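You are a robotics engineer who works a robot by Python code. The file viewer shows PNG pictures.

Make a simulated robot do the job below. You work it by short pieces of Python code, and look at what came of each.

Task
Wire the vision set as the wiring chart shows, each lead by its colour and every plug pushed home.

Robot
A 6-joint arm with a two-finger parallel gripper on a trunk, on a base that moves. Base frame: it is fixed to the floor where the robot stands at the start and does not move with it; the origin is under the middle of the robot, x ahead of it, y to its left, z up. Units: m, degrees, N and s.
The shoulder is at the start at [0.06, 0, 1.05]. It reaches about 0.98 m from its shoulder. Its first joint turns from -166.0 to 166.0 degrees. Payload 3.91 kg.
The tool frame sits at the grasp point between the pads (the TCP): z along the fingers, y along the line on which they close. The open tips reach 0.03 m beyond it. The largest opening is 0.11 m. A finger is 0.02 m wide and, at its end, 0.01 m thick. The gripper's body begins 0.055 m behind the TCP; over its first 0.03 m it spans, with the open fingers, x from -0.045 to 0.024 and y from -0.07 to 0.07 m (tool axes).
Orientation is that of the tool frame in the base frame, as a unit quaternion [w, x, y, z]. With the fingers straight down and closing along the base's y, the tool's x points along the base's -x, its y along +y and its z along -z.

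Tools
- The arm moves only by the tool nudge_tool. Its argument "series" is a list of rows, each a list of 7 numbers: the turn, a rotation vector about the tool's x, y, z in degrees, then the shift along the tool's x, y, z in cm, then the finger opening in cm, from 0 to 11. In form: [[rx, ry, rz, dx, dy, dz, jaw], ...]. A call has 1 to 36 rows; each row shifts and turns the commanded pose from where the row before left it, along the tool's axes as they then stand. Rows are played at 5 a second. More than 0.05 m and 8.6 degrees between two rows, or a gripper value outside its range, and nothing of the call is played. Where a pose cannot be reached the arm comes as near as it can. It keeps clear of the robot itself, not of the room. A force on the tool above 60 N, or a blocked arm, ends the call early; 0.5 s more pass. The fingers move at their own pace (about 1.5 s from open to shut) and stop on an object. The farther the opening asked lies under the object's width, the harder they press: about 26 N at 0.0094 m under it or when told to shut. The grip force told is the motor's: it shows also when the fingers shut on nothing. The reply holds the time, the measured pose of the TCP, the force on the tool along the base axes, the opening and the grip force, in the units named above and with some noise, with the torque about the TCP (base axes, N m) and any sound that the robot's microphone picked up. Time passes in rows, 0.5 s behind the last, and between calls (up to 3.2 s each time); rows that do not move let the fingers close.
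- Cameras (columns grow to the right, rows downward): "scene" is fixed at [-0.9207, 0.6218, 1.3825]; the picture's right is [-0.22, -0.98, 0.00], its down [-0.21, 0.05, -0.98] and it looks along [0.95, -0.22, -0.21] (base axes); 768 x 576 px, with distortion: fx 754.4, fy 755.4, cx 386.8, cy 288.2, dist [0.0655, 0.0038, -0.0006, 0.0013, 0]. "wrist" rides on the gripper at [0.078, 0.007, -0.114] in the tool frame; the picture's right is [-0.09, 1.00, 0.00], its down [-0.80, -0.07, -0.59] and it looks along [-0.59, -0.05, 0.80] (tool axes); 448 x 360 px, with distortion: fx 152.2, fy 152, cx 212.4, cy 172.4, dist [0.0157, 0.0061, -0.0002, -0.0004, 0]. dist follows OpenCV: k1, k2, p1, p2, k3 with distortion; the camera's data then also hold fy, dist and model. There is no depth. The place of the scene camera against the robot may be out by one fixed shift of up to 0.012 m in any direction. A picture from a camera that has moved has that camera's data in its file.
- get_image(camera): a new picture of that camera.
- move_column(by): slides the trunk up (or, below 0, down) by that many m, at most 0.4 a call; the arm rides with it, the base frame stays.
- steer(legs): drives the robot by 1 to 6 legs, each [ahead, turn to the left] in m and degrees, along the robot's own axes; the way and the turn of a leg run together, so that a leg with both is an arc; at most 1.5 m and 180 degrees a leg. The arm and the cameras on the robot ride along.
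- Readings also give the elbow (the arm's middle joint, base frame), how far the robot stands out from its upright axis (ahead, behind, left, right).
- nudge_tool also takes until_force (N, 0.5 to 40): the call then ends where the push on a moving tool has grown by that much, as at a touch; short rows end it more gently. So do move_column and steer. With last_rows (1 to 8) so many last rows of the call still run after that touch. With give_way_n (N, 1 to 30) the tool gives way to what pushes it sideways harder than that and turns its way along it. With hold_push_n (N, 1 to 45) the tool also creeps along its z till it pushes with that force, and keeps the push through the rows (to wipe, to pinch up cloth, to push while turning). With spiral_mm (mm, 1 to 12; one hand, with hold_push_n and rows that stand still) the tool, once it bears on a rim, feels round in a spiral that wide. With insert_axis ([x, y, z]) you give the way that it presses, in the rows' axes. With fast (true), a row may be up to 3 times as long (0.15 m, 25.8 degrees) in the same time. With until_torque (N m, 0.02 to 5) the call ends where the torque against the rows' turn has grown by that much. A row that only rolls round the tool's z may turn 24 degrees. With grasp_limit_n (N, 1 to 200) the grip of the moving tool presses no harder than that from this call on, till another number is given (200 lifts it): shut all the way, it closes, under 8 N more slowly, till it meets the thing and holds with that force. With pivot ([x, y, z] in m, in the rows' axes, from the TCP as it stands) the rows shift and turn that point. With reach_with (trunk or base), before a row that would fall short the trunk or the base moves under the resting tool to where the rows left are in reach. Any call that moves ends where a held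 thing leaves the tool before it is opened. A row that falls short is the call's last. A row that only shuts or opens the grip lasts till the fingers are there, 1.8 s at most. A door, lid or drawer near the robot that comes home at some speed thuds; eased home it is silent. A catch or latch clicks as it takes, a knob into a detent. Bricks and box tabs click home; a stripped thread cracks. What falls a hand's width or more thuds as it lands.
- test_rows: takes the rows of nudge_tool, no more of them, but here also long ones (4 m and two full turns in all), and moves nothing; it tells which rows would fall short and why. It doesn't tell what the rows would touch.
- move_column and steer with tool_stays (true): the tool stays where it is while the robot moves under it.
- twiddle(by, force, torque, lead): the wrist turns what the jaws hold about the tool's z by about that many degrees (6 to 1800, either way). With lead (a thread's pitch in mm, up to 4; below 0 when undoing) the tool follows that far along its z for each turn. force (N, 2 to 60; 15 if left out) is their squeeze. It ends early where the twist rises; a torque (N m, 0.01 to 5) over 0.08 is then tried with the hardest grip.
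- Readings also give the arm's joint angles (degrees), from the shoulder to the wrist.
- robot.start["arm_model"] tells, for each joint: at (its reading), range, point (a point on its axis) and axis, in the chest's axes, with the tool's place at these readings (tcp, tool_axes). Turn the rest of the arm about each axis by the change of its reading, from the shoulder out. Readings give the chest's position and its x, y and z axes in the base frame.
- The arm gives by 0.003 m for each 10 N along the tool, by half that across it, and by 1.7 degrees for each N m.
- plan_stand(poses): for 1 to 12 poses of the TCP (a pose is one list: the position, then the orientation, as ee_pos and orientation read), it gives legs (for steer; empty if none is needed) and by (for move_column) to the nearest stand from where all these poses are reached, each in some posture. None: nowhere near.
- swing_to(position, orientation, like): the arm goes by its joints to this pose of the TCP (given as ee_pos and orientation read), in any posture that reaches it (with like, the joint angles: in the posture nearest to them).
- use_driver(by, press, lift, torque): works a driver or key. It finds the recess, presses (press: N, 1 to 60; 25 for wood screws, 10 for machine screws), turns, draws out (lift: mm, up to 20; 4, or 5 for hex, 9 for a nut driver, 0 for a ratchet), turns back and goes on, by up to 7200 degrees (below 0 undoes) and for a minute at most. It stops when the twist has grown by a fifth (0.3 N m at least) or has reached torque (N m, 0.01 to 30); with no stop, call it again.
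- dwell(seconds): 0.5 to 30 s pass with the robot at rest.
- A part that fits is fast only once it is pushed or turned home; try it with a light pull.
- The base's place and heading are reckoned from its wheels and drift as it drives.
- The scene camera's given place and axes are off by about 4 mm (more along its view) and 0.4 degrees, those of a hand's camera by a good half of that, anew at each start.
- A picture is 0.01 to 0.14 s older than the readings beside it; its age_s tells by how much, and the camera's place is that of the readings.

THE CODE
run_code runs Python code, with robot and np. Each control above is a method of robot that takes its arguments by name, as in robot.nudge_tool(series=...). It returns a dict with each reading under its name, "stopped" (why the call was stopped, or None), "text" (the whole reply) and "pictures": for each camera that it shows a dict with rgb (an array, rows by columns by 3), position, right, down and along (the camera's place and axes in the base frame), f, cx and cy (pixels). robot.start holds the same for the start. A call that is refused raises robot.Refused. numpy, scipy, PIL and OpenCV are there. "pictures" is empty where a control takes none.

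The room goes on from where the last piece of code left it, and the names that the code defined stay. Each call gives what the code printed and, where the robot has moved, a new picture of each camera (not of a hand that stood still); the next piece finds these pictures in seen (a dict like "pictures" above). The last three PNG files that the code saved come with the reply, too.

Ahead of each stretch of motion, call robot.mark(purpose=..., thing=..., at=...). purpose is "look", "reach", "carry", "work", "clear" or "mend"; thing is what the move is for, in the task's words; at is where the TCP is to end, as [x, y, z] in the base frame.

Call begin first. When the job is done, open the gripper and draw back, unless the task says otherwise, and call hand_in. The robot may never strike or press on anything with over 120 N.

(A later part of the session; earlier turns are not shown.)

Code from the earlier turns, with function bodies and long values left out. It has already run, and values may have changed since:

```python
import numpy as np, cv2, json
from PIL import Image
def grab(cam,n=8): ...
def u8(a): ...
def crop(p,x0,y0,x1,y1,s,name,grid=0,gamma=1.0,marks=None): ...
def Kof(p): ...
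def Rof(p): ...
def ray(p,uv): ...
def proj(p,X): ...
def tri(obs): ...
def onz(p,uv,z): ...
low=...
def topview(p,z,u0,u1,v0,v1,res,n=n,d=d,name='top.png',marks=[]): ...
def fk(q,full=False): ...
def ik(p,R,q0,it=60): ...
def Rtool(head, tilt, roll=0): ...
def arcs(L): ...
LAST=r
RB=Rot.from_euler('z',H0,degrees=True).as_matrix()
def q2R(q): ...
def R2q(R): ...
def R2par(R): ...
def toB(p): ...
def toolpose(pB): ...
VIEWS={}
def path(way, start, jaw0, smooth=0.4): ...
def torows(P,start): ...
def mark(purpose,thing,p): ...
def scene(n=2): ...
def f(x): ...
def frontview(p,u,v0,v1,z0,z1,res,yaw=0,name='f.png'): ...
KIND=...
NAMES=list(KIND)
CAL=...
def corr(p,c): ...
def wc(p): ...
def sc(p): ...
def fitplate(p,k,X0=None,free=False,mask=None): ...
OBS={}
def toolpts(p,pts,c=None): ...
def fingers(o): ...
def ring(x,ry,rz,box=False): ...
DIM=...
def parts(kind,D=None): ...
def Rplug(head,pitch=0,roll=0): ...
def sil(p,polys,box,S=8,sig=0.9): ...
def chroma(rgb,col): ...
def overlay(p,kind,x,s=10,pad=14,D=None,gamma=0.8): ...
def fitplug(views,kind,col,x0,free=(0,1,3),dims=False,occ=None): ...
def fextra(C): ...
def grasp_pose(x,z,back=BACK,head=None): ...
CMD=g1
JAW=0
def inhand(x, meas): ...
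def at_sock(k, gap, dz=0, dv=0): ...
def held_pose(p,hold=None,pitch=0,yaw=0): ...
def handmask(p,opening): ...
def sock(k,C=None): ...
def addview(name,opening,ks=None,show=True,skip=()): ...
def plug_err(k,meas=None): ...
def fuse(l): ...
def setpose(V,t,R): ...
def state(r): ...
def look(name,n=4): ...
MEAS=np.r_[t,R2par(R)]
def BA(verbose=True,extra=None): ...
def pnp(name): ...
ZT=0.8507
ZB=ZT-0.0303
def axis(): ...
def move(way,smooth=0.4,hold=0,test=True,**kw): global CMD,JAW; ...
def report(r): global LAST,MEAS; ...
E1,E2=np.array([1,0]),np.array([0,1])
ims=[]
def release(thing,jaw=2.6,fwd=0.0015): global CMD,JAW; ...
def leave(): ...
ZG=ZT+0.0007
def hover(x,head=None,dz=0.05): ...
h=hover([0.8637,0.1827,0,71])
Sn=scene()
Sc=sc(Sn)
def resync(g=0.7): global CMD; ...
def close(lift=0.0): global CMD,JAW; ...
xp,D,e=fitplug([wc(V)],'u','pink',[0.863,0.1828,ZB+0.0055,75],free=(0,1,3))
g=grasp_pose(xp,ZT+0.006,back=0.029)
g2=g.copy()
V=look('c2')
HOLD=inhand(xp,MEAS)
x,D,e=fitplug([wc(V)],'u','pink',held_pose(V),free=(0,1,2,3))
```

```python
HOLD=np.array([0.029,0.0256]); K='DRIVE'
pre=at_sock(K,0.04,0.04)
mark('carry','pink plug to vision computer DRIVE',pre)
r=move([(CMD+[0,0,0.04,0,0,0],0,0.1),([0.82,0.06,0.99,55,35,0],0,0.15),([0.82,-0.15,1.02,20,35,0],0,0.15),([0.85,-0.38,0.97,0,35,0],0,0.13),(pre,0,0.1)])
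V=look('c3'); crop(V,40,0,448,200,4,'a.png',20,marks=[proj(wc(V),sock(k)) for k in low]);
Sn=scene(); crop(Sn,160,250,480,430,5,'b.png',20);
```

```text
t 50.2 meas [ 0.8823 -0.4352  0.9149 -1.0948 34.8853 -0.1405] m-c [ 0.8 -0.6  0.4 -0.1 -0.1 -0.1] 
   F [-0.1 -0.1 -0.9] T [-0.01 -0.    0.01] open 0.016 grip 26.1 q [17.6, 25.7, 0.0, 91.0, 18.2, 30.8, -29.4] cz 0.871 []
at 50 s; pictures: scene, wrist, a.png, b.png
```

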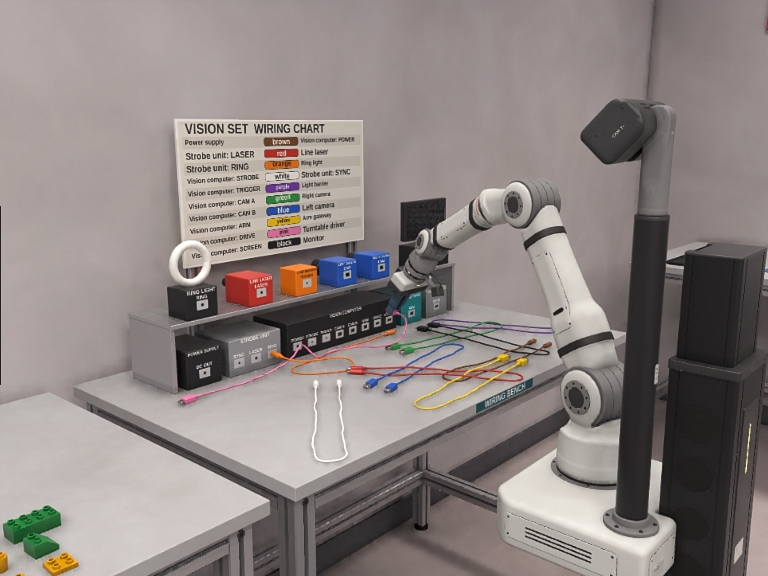

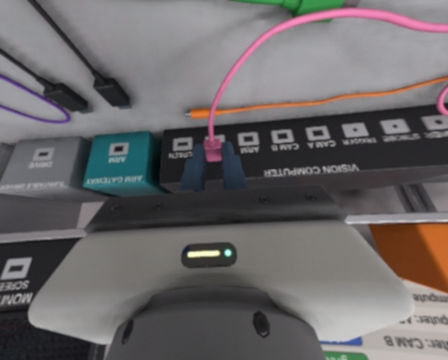

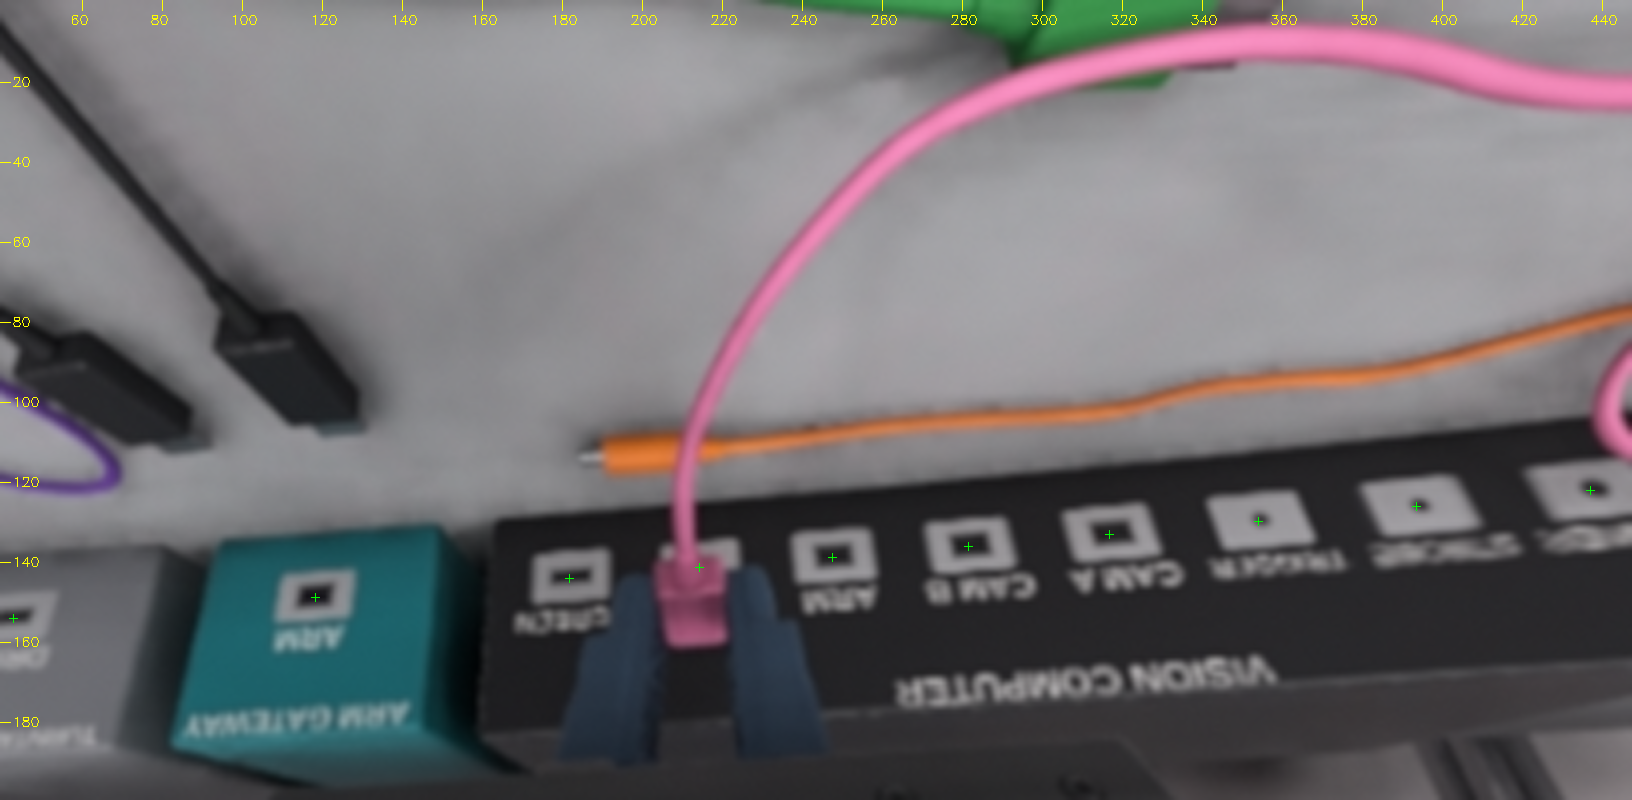

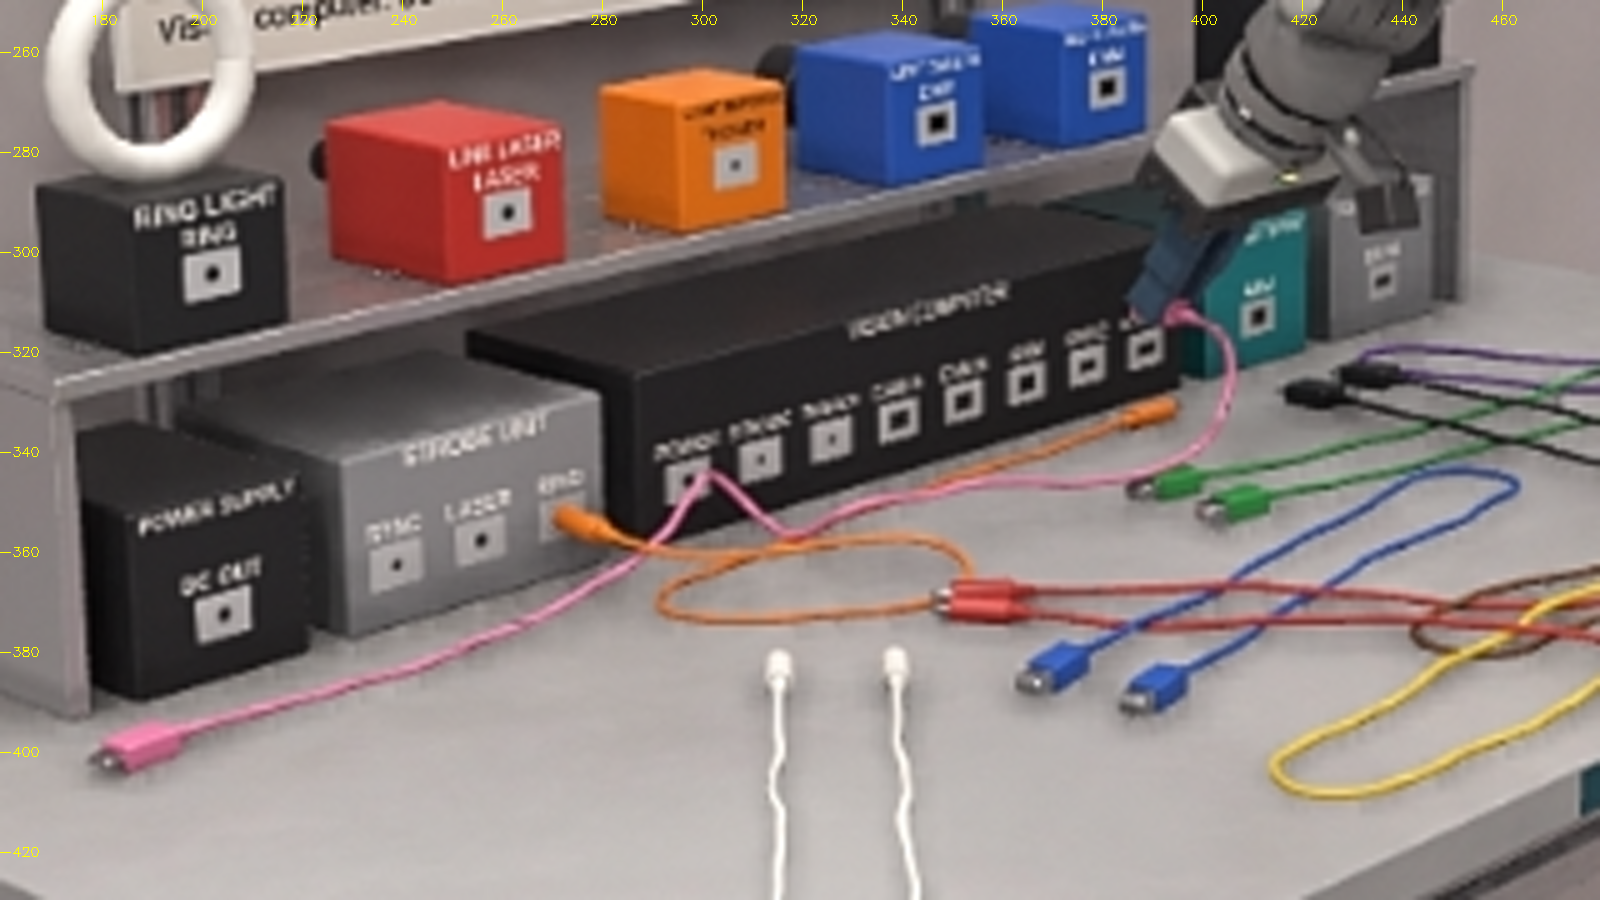

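```python
def align(k,name,col,gap=None,opening=None):
    gap=gap or DIM[KIND[k]]['tip']+0.004
    mark('work','%s plug into its socket %s'%(col,k),at_sock(k,0))
    r=move([(at_sock(k,gap+0.006,0.002),0,0.07),(at_sock(k,gap),0,0.02)])
    V=look(name); addview(name,LAST['opening']); plug_err(k); m=pnp(name); e=plug_err(k,m)
    a=crop(V,150,110,280,195,7,None,10,gamma=0.8,marks=[proj(wc(V),sock(j)) for j in NAMES])
    o=overlay(wc(V),KIND[k],held_pose(V),pad=8)
    Image.fromarray(np.hstack([a[:560],o])).save('a.png'); return e
addview('c3',0.016); BA()
m=pnp('c3'); CMD=CMD+(m-CMD)*0.8
err=align(K,'c4','pink')
```

```text
STROBE(0.9,-0.2|5) TRIGGER(0.8,-0.3|4) CAMA(0.8,-0.5|5) CAMB(0.7,-0.3|4) ARM(0.6,-0.5|4) GATE(0.2,-0.5|4) TURN(0.3,-0.6|4)
rms 0.36 u0,yaw,zl,zu [ 0.9531 -0.9824  0.849   0.9994] [0.0004 0.0702 0.0007 0.0007] du 0.0022 
cam [-0.99 -0.5   1.03 -0.01 -0.09  0.06] [0.24 0.63 0.37 0.09 0.07 0.04] sc [-20.63   5.68   9.87  -0.12  -0.79  -0.33]
{'DC': 0.1201, 'SYNC': 0.0281, 'S_LASER': -0.02, 'S_RING': -0.0683, 'POWER': -0.1474, 'STROBE': -0.1954, 'TRIGGER': -0.2435, 'CAMA': -0.2915, 'CAMB': -0.3394, 'ARM': -0.3873, 'DRIVE': -0.4355, 'SCREEN': -0.4836, 'GATE': -0.5803, 'TURN': -0.6954, 'RING': 0.1152, 'LASER': -0.0446, 'BARRIER': -0.1854, 'LCAM': -0.3248, 'RCAM': -0.4554, 'MON': -0.68}
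   pnp 7 [ 0.34 -0.16  0.2  -0.03 -0.01 -0.  ]
t 52.3 meas [ 0.91   -0.4342  0.8747 -1.1027 34.9172 -0.1511] m-c [ 0.8  0.6  0.1 -0.1 -0.1 -0.2] 
   F [-0.1 -0.   0.5] T [ 0.01  0.01 -0.02] open 0.016 grip 25.7 q [16.7, 31.4, 0.0, 88.3, 19.1, 27.6, -30.0] cz 0.871 []
TRIGGER(0.4,0.4|4) CAMA(0.5,0.4|5) CAMB(0.6,0.3|4) GATE(0.9,0.3|3)
   DRIVE: gap 11.3 side 0.5 up 0.1 mm, yaw -0.1 pitch -0.1
   pnp 4 [-0.21 -0.61 -0.21 -0.02  0.01 -0.  ]
   DRIVE: gap 11.5 side -0.1 up -0.1 mm, yaw -0.1 pitch -0.1
at 52 s; pictures: scene, wrist, a.png
```

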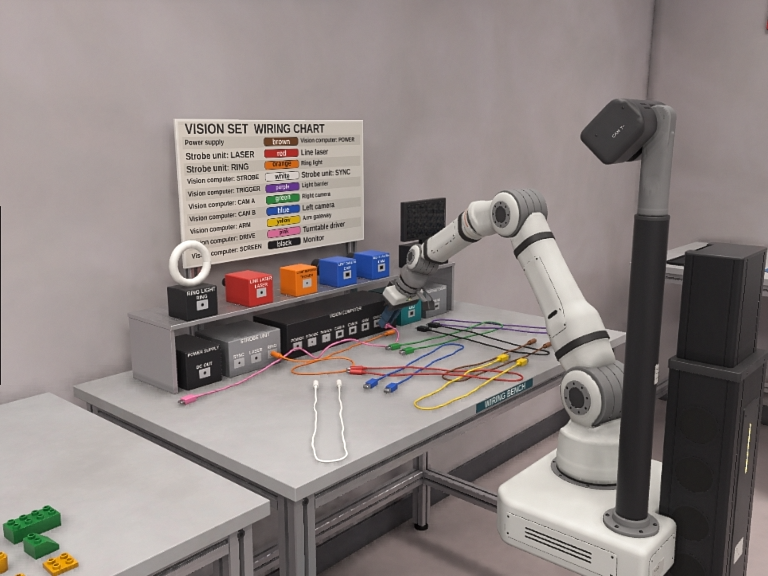

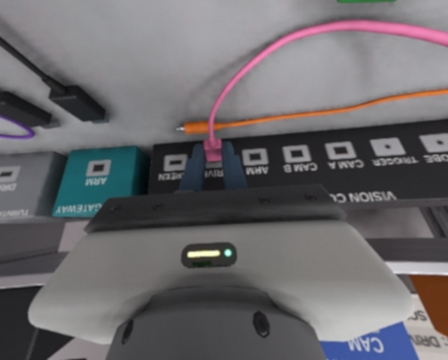

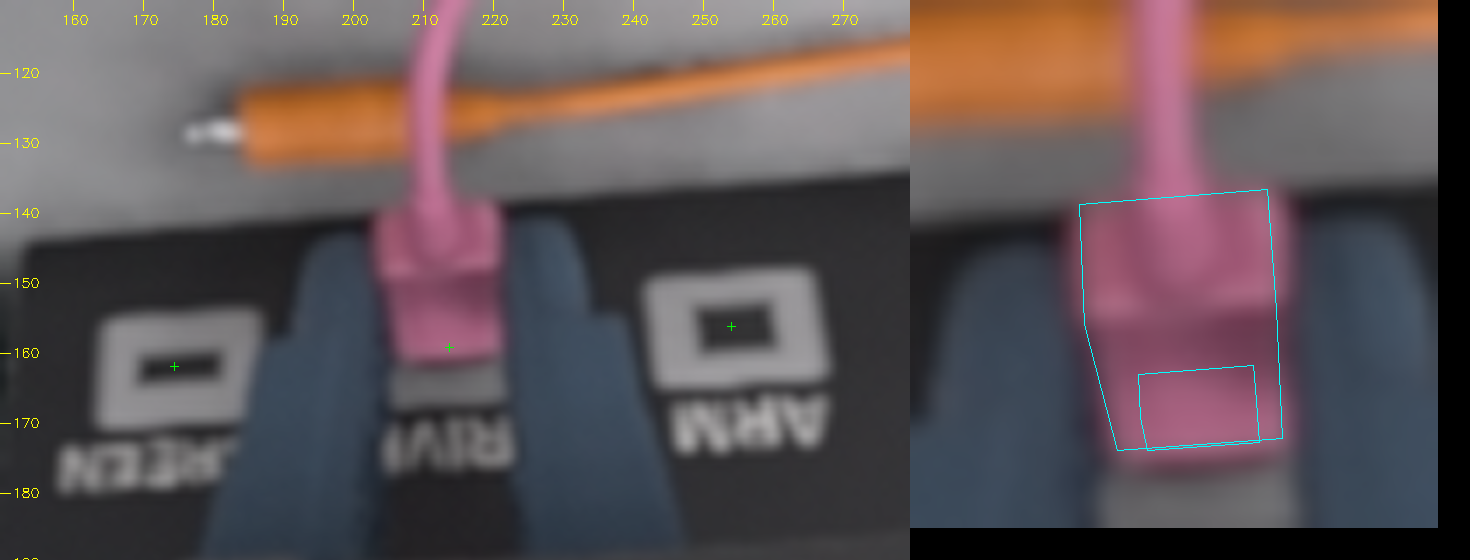

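```python
def insert(k,e,F=24,over=0.016,corr_=True):
    a=CMD.copy(); way=[]
    if corr_:
        ca=np.radians(CAL['yaw']); dv=-e[1]/1000; a[:3]+=[-np.sin(ca)*dv,np.cos(ca)*dv,-e[2]/1000]
    gap=-e[0]/1000
    way=[(a+axis()*0.001,0,0.006),(a+axis()*(gap+over),0,0.011)]
    r=move(way,until_force=F,smooth=0.2); print('   heard:',r.get('heard')); return plug_err(k)
insert(K,err)
V=look('c5',2); addview('c5',0.016); plug_err(K,pnp('c5'))
for k in NAMES: OBS.pop(('c5',k),None)
```

```text
t 55.0 meas [ 0.9196 -0.4347  0.8741 -1.1066 34.3205  0.3309] m-c [-0.   0.2 -0.6 -0.1 -0.7  0.3] 
   F [-4.8  1.1  2.2] T [ 0.02  0.12 -0.04] open 0.016 grip 26.4 q [16.5, 32.9, 0.0, 85.5, 18.1, 29.5, -28.4] cz 0.8711 ['heard: snap', 'stopped in row 11: the force on the tool changed by as much as was asked; the commanded pose now lies on the r']
   heard: snap
   DRIVE: gap 2.0 side 0.4 up -0.8 mm, yaw -0.1 pitch -0.7
TRIGGER(0.5,-0.1|4) CAMA(0.5,-0.2|5) CAMB(0.5,-0.2|4) GATE(0.8,-0.1|3)
   pnp 4 [-0.15 -0.48  0.22 -0.01 -0.   -0.03]
   DRIVE: gap 2.1 side -0.1 up -0.6 mm, yaw -0.2 pitch -0.7
at 55 s; pictures: scene, wrist
```

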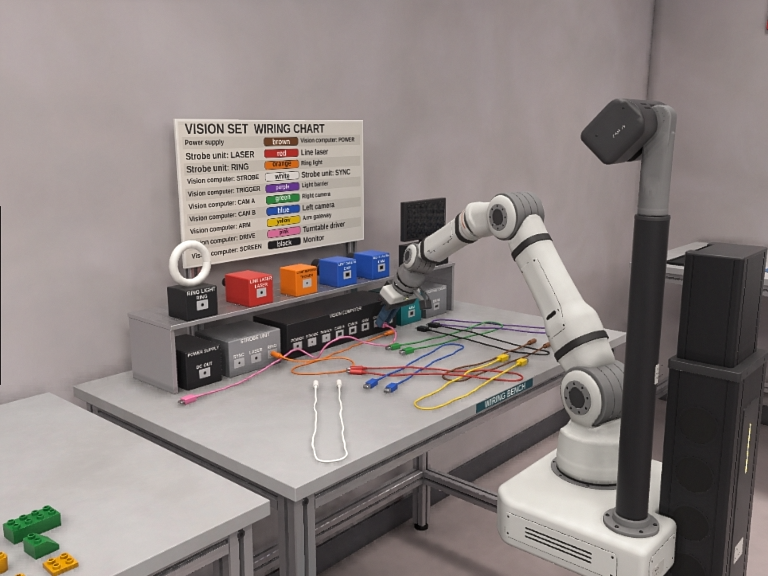

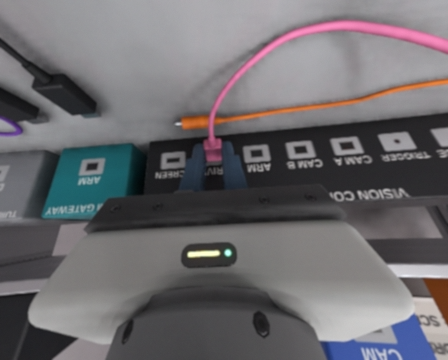

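```python
def pull(k,want=3.5):
    # ease back from the present push into a light pull
    Fu=(RB.T@np.array(LAST['wrist_force']))[0]; d_=np.clip((want-Fu)/2.6e3,0.0005,0.006)
    r=move([(CMD-axis()*d_,0,0.012)],smooth=0.2,hold=2,test=False); e=plug_err(k); return (RB.T@np.array(r['mean force']))[0],-e[0]
print(pull(K))
release('pink plug',jaw=2.9,fwd=0.001)
h=hover([0.9054,0.2126,0,92],head=76); print(h)
mark('reach','second pink plug',h)
r=move([leave(),([0.85,-0.33,0.97,8,35,0],3.8,0.2),([0.85,0.06,0.97,62,35,0],3.8,0.22),(h,3.8,0.15)])
V=look('d1'); addview('d1',0.038); Sn=scene(); Sc=sc(Sn)
DIM['u'].update(L=.027,w=.0165,h=.0102)
x,D,e=fitplug([wc(V)],'u','pink',[0.9054,0.2126,ZB+0.0051,92],free=(0,1,3)); print(x,e)
Image.fromarray(np.hstack([overlay(wc(V),'u',x,D=D),overlay(Sc,'u',x,D=D),crop(Sn,355,300,411,356,10,None)])).save('a.png')
crop(Sn,160,250,480,430,5,'b.png',20);
```

```text
t 56.1 meas [ 0.9182 -0.4354  0.8734 -1.1666 35.1777  0.3302] m-c [ 1.7 -0.5 -1.3 -0.2  0.2  0.3] 
   F [1.3 1.8 3.1] T [ 0.05 -0.12  0.  ] open 0.016 grip 25.9 q [16.7, 32.6, 0.0, 86.5, 19.6, 28.2, -29.9] cz 0.871 ['mean force: [-0.55, 1.85, 2.95]']
   DRIVE: gap 3.0 side -0.4 up -1.1 mm, yaw -0.2 pitch 0.2
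(np.float64(0.63462493698274), np.float64(2.9962104469275896))
t 56.9 meas [ 0.9186 -0.4344  0.8732 -1.0445 34.7907  0.0195] m-c [ 1.2  0.4 -1.5 -0.1 -0.2  0. ] 
   F [-0.   0.5 -0.4] T [ 0.03 -0.03  0.04] open 0.0289 grip 0.2 q [16.5, 32.7, 0.0, 86.3, 18.5, 28.4, -29.1] cz 0.871 []
[ 0.8981  0.1835  0.9014 76.     35.      0.    ]
t 61.7 meas [ 0.9003  0.1843  0.9017 75.9059 35.0378 -0.0744] m-c [ 2.2  0.8  0.3 -0.1  0.  -0.1] 
   F [0.1 0.3 0.2] T [ 0.02  0.01 -0.04] open 0.0369 grip 0.1 q [-27.7, 54.3, 0.0, 42.2, 29.0, 61.7, -57.1] cz 0.871 []
DC(0.1,-0.4|4)
[ 0.9046  0.2136  0.8255 94.314   0.      0.    ] 0.0488114612721196
at 62 s; pictures: scene, wrist, a.png, b.png
```

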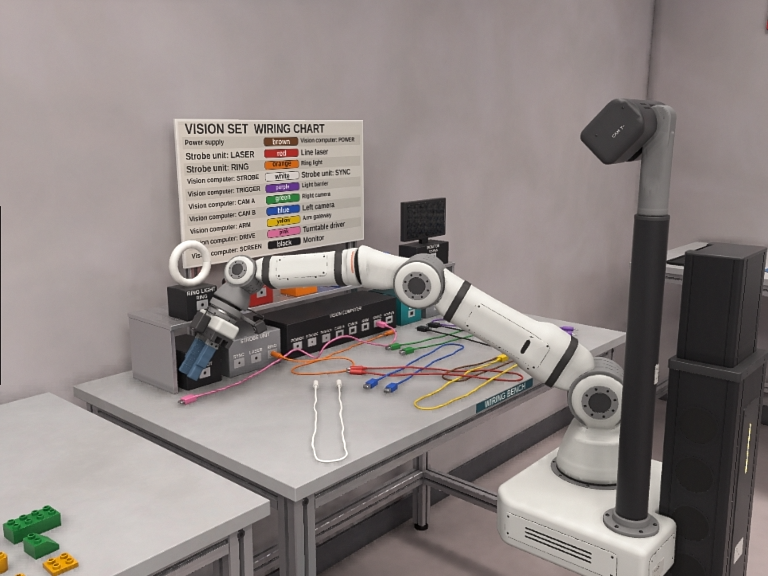

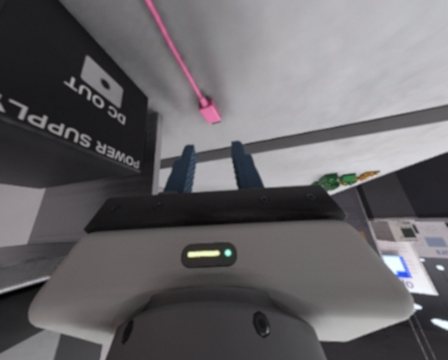

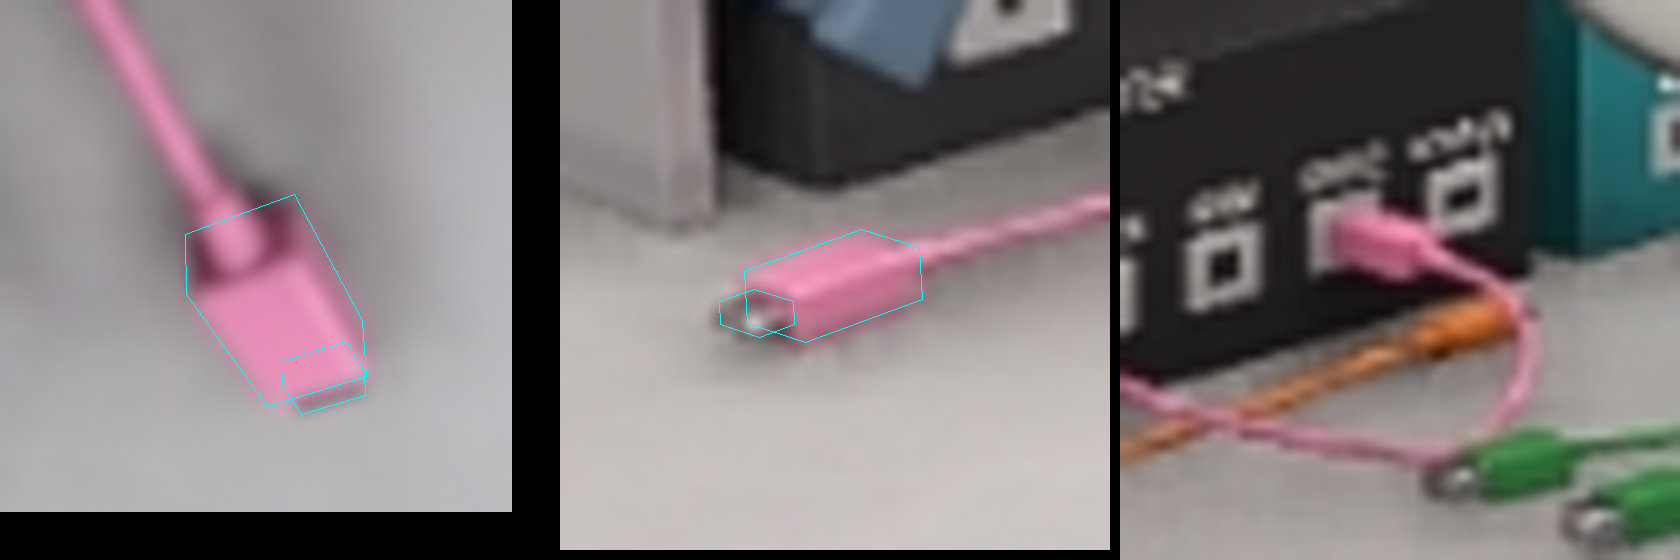

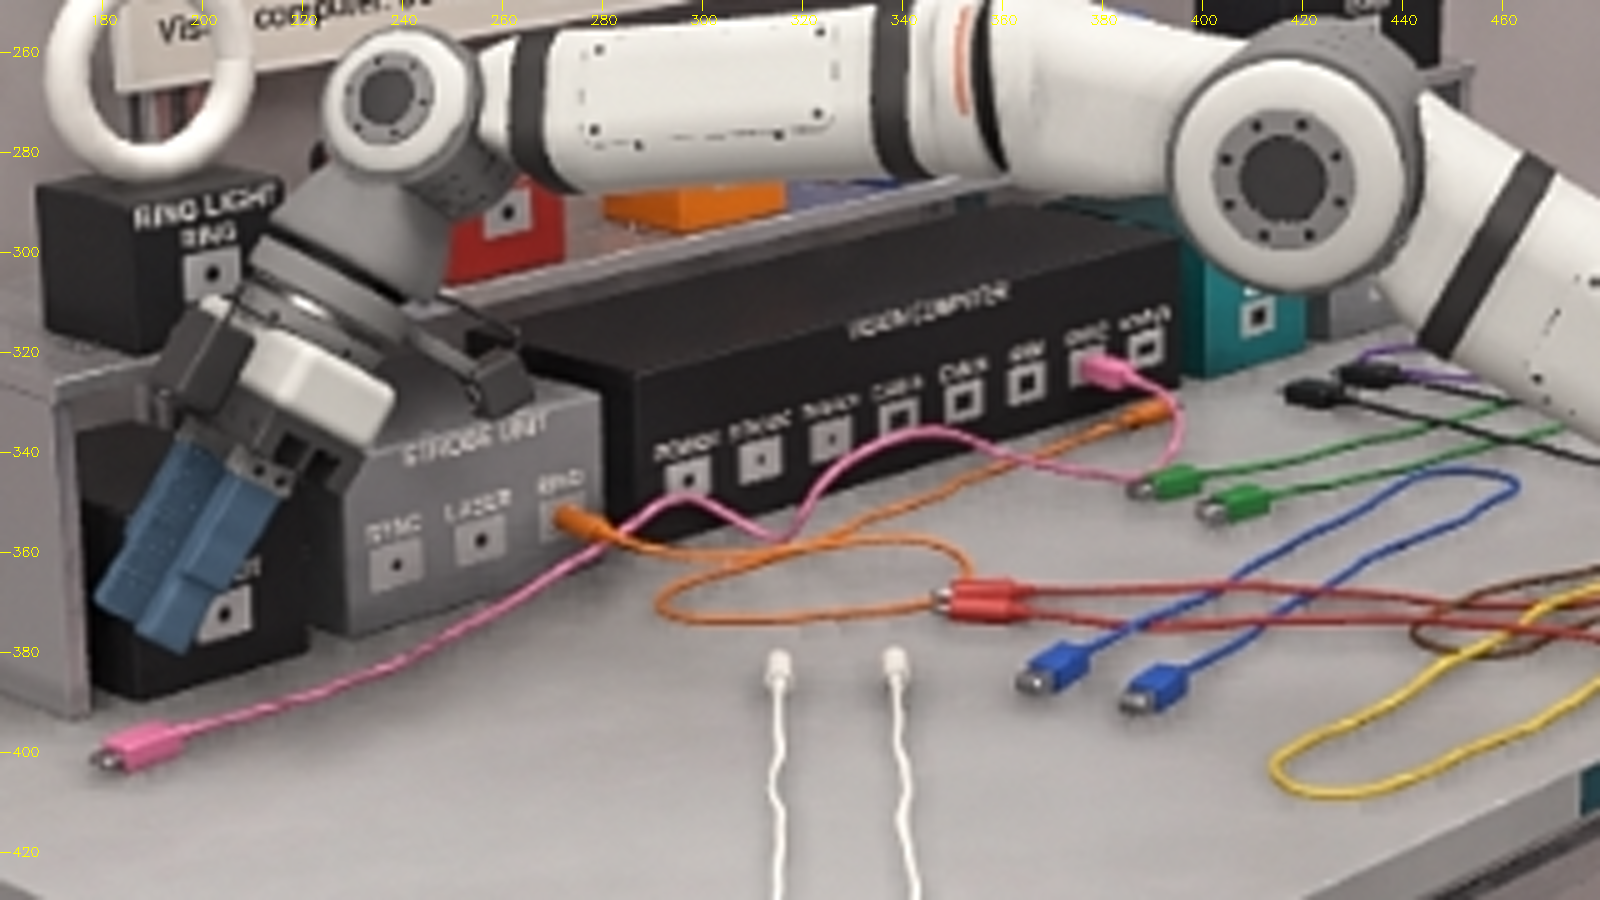

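```python
Sn=scene(8); crop(Sn,255,330,375,385,14,'a.png',10);
```

```text
at 62 s; pictures: a.png
```

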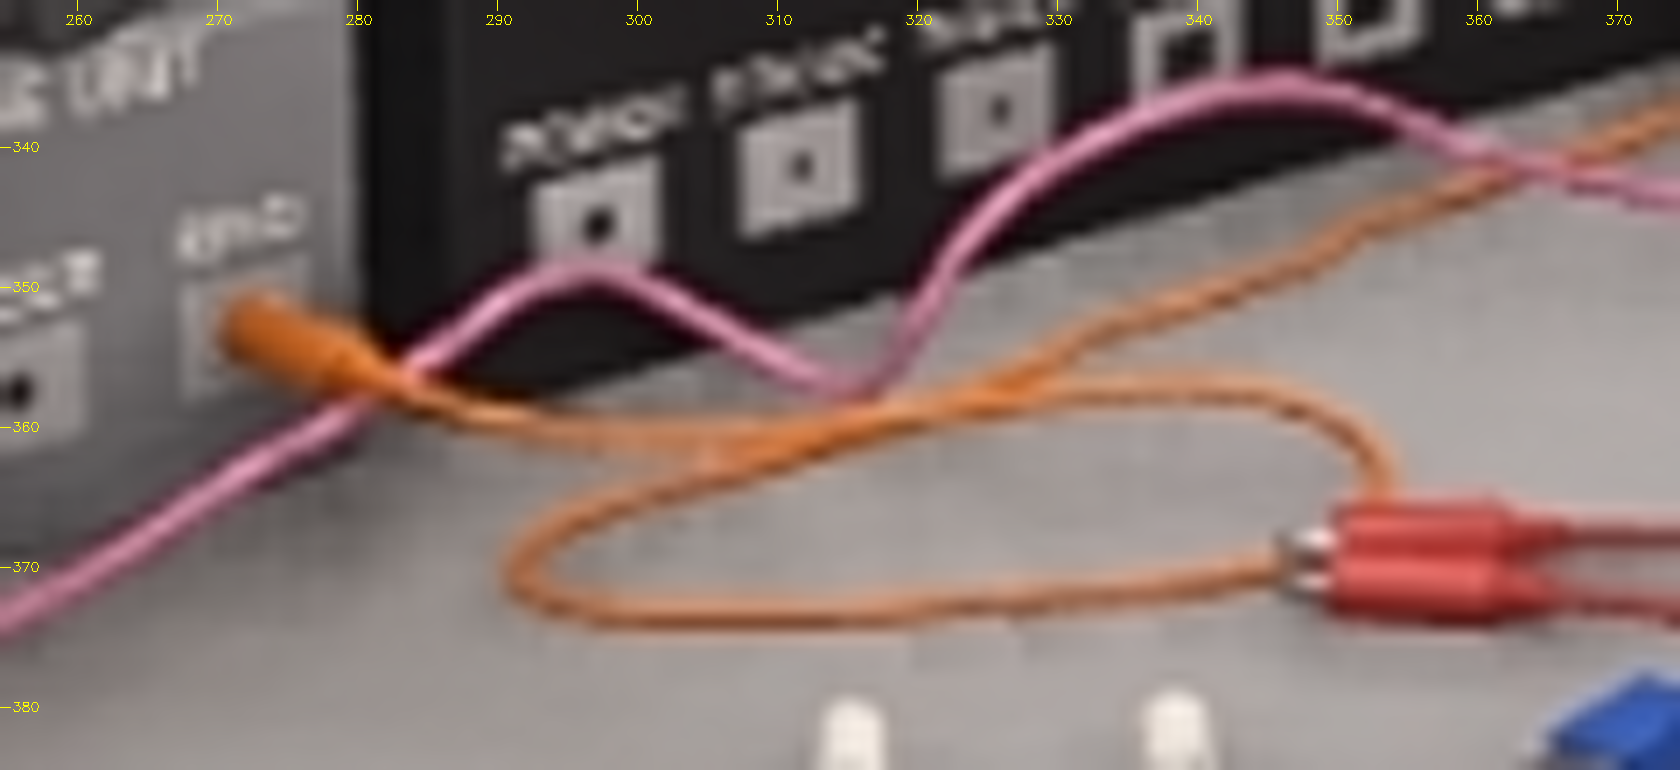

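```python
def grasp_pose(x,z,back=0.029,head=None):
    h=x[3] if head is None else head; a=np.radians(h); b=np.radians(x[3]); m=back-0.0105
    return np.array([x[0]-m*np.cos(b)-0.0105*np.cos(a),x[1]-m*np.sin(b)-0.0105*np.sin(a),z,h,35,0])
def grip(x,kind,col,name,head=None,jaw=None,back=0.029,via=[]):
    global HOLD
    jaw=jaw or DIM[kind]['w']*100+1.5
    g=grasp_pose(x,ZT+0.0011,back,head); mark('reach',col+' plug',g)
    r=move(via+[(g+[0,0,0.012,0,0,0],jaw,0.07),(g,jaw,0.025)])
    F=RB.T@np.array(r['wrist_force'])
    if F[2]>6: print('PRESSING',F); return None
    close(); V=look(name)
    if head is None: HOLD=inhand(x,MEAS)
    else: HOLD=np.array([back,MEAS[2]-x[2]])
    print('HOLD',HOLD)
    Sn=scene(); Image.fromarray(np.hstack([overlay(wc(V),kind,held_pose(V)),overlay(sc(Sn),kind,held_pose(V)),crop(V,152,80,272,200,4.67,None,gamma=0.7)[:560]])).save('a.png'); return V
xp=x.copy(); resync(0.85)
V=grip(xp,'u','pink','d2',head=78,jaw=3.7)
```

```text
t 63.6 meas [ 0.9034  0.1831  0.8505 77.9123 35.0907 -0.0478] m-c [-0.4 -1.8 -1.3 -0.1  0.1 -0. ] 
   F [-0.1  0.1 -0.9] T [ 0.01  0.01 -0.02] open 0.0369 grip 0.1 q [-27.4, 56.6, 0.0, 45.7, 31.5, 57.8, -62.8] cz 0.871 []
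t 64.4 meas [ 0.9036  0.1838  0.8524 77.9106 35.1417 -0.0531] m-c [-0.2 -1.1  0.6 -0.1  0.1 -0.1] 
   F [ 0.2 -0.6  0.7] T [-0.   -0.04  0.  ] open 0.0159 grip 26.0 q [-27.4, 56.5, 0.0, 45.6, 31.5, 57.9, -62.7] cz 0.871 ['mean force: [0.08, -0.15, 0.32]']
HOLD [0.029  0.0269]
at 64 s; pictures: scene, wrist, a.png
```

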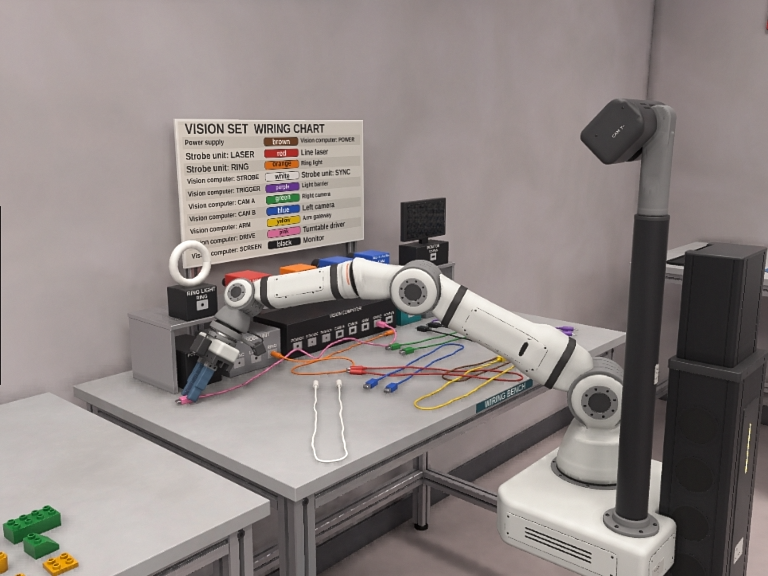

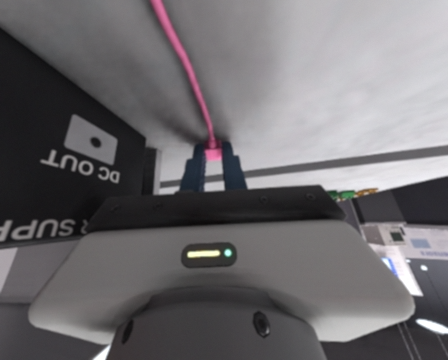

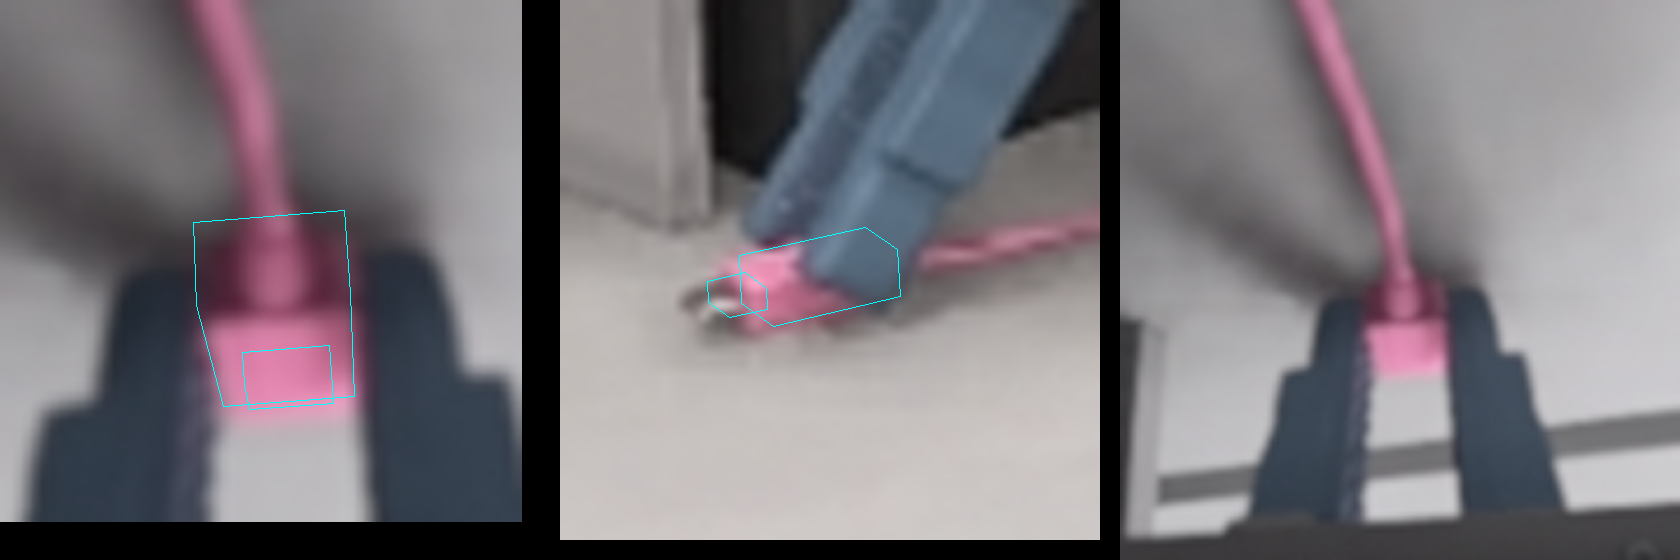

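```python
def front_edge(V,kind,col):
    # row at which the plug's top front edge is seen, along the tool's mid plane
    I=chroma(V['rgb'],col).astype(np.float32); t,R=toolpose(V); Rp=R@Rtool(0,35).T; W=wc(V); hh=DIM[kind]['h']/2
    s=np.arange(0.012,0.055,0.0002); X=t+np.c_[s,0*s,np.full_like(s,-HOLD[1]+hh)]@Rp.T
    prof=np.mean([cv2.remap(I,*[a.astype(np.float32)[None] for a in proj(W,X+Rp[:,1]*y).T],cv2.INTER_CUBIC)[0] for y in(-.001,0,.001)],0)
    g=np.convolve(np.gradient(prof),np.ones(7)/7,'same'); g[s<0.022]=0; g[s>0.046]=0; return s[np.argmin(g)]
HOLD=np.array([0.029,0.0256]); print([front_edge(VIEWS[a],'u','pink') for a in('c2','c3','c4','c5')])
HOLD=np.array([0.029,0.0261]); print(front_edge(VIEWS['d2'],'u','pink'))
HOLD=np.array([0.029,0.025]); print([front_edge(VIEWS[a],'b','orange') for a in('a4','b1','b2','b5')])
HOLD=np.array([0.0315,0.0261]); K='TURN'
pre=at_sock(K,0.04,0.04)
mark('carry','pink plug to turntable driver',pre)
r=move([(CMD+[-0.006,0,0.04,0,0,0],0,0.1),([0.83,0.10,0.99,58,35,0],0,0.17),([0.80,-0.15,1.06,25,35,0],0,0.2),([0.80,-0.45,1.04,0,35,0],0,0.2),([0.85,-0.66,0.97,-1,35,0],0,0.16),(pre,0,0.1)])
V=look('d3'); crop(V,40,0,448,200,4,'a.png',20,marks=[proj(wc(V),sock(k)) for k in low]);
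Sn=scene(); crop(Sn,240,250,560,430,5,'b.png',20);
```

```text
[np.float64(0.03140000000000005), np.float64(0.037200000000000066), np.float64(0.034400000000000056), np.float64(0.034200000000000064)]
0.032400000000000054
[np.float64(0.028800000000000044), np.float64(0.028800000000000044), np.float64(0.03460000000000006), np.float64(0.03460000000000006)]
t 71.5 meas [ 0.8736 -0.695   0.9135 -1.1154 34.9899  0.0598] m-c [-0.7 -0.8 -1.6 -0.1 -0.   0.1] 
   F [-0.2  0.2  0.4] T [ 0.02 -0.04  0.02] open 0.0159 grip 25.6 q [39.5, 43.9, 0.0, 60.0, 27.4, 50.7, -51.0] cz 0.871 []
at 72 s; pictures: scene, wrist, a.png, b.png
```

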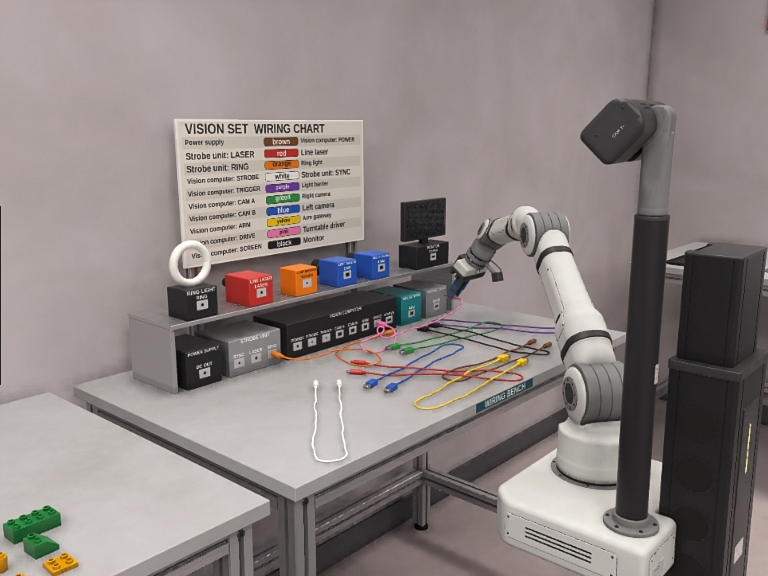

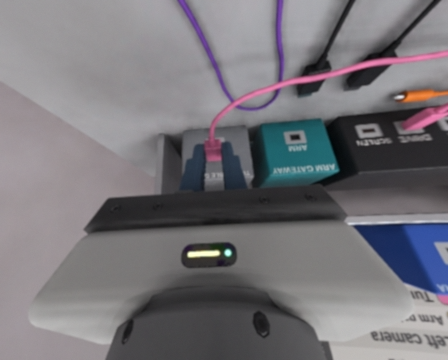

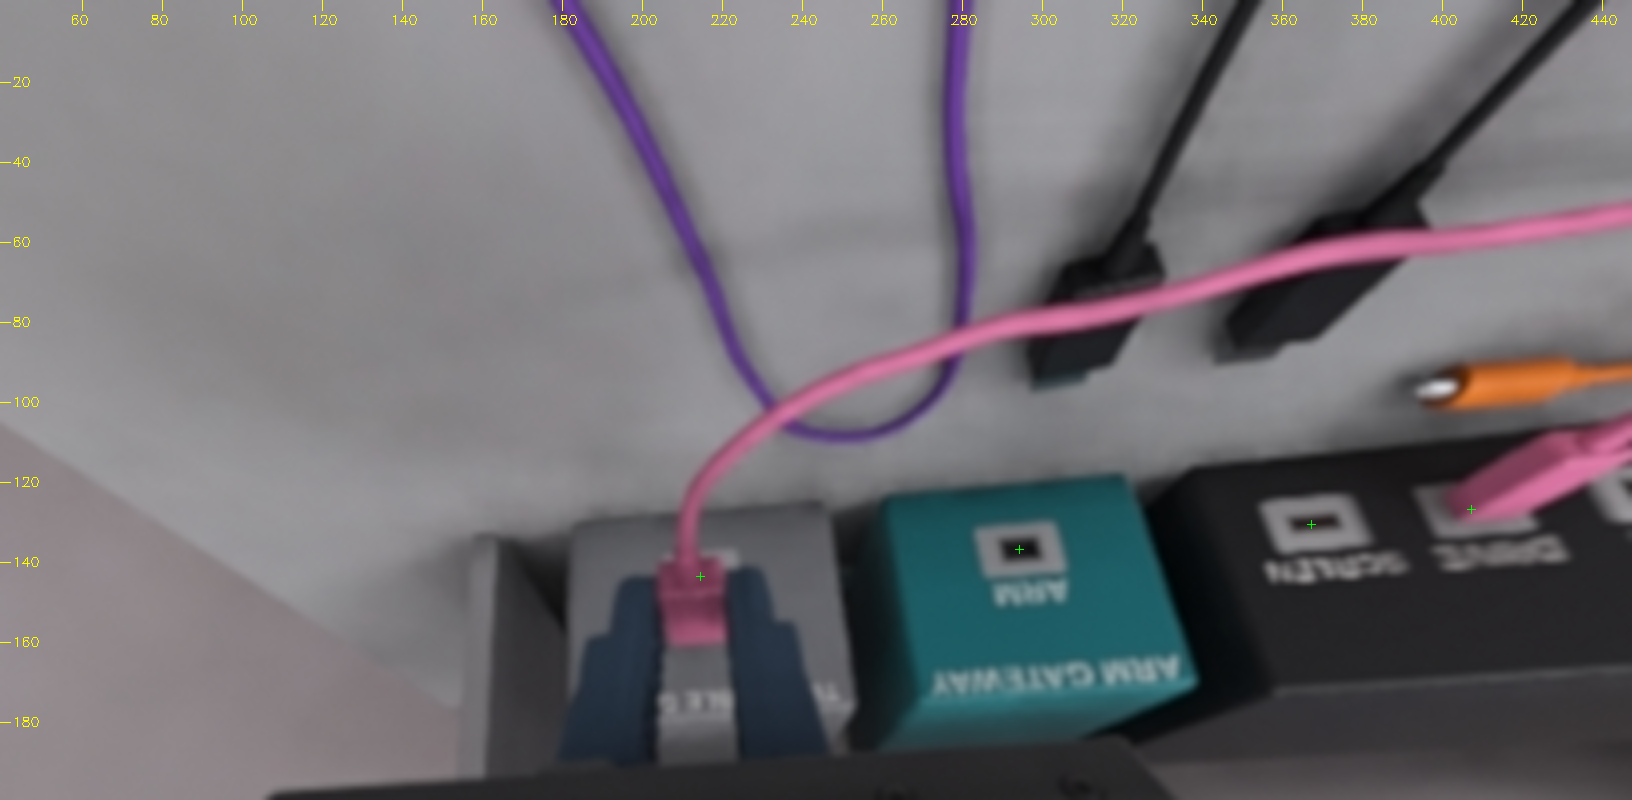

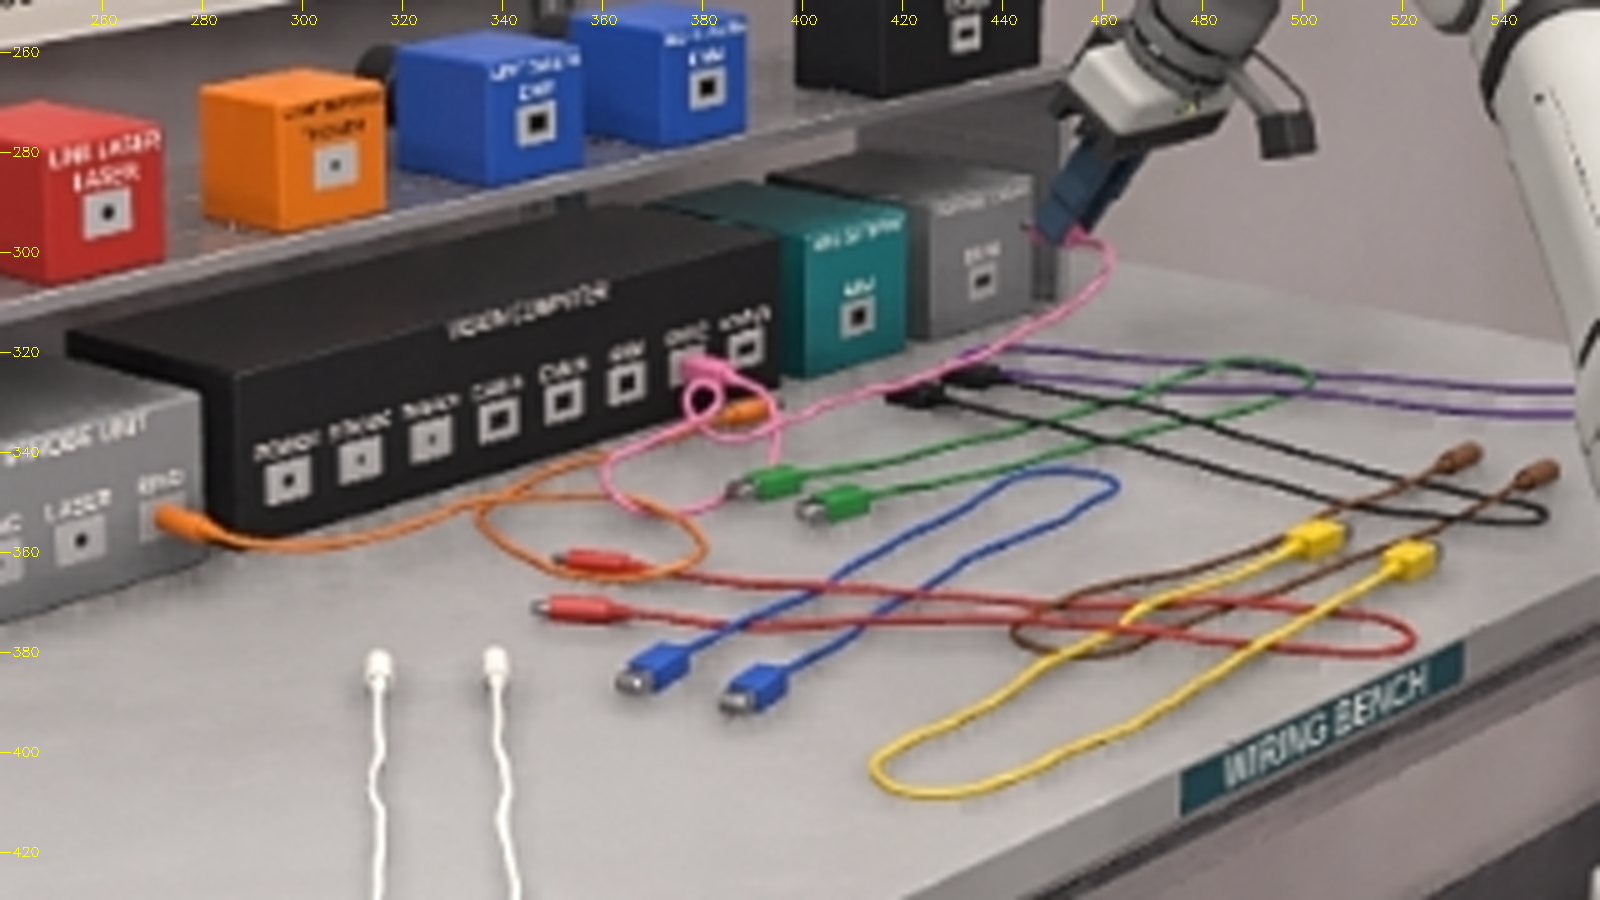

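```python
addview('d3',0.016); m=pnp('d3'); CMD=CMD+(m-CMD)*0.8
err=align(K,'d4','pink',gap=0.013)
print(front_edge(VIEWS['d3'],'u','pink'),front_edge(VIEWS['d4'],'u','pink'))
```

```text
DRIVE(-4.8,16.0|23 X) SCREEN(0.9,-0.2|6) GATE(0.4,-0.0|3)
   pnp 2 [ 0.32 -0.22 -0.13 -0.01 -0.   -0.05]
t 73.5 meas [ 0.9024 -0.6938  0.8738 -1.0952 34.9616  0.0472] m-c [ 1.1  0.8 -1.3 -0.1 -0.   0. ] 
   F [-0.7  0.6  0.9] T [-0.02  0.03  0.02] open 0.0159 grip 25.6 q [37.9, 49.3, 0.0, 56.1, 27.2, 48.7, -50.1] cz 0.871 []
SCREEN(1.1,-0.4|5) GATE(0.7,-0.3|4)
   TURN: gap 11.9 side 0.8 up -1.3 mm, yaw -0.1 pitch -0.0
   pnp 2 [ 0.41 -0.32  0.08  0.   -0.01 -0.04]
   TURN: gap 11.5 side 0.5 up -1.2 mm, yaw -0.2 pitch -0.0
0.035400000000000056 0.038600000000000065
at 74 s; pictures: scene, wrist, a.png
```

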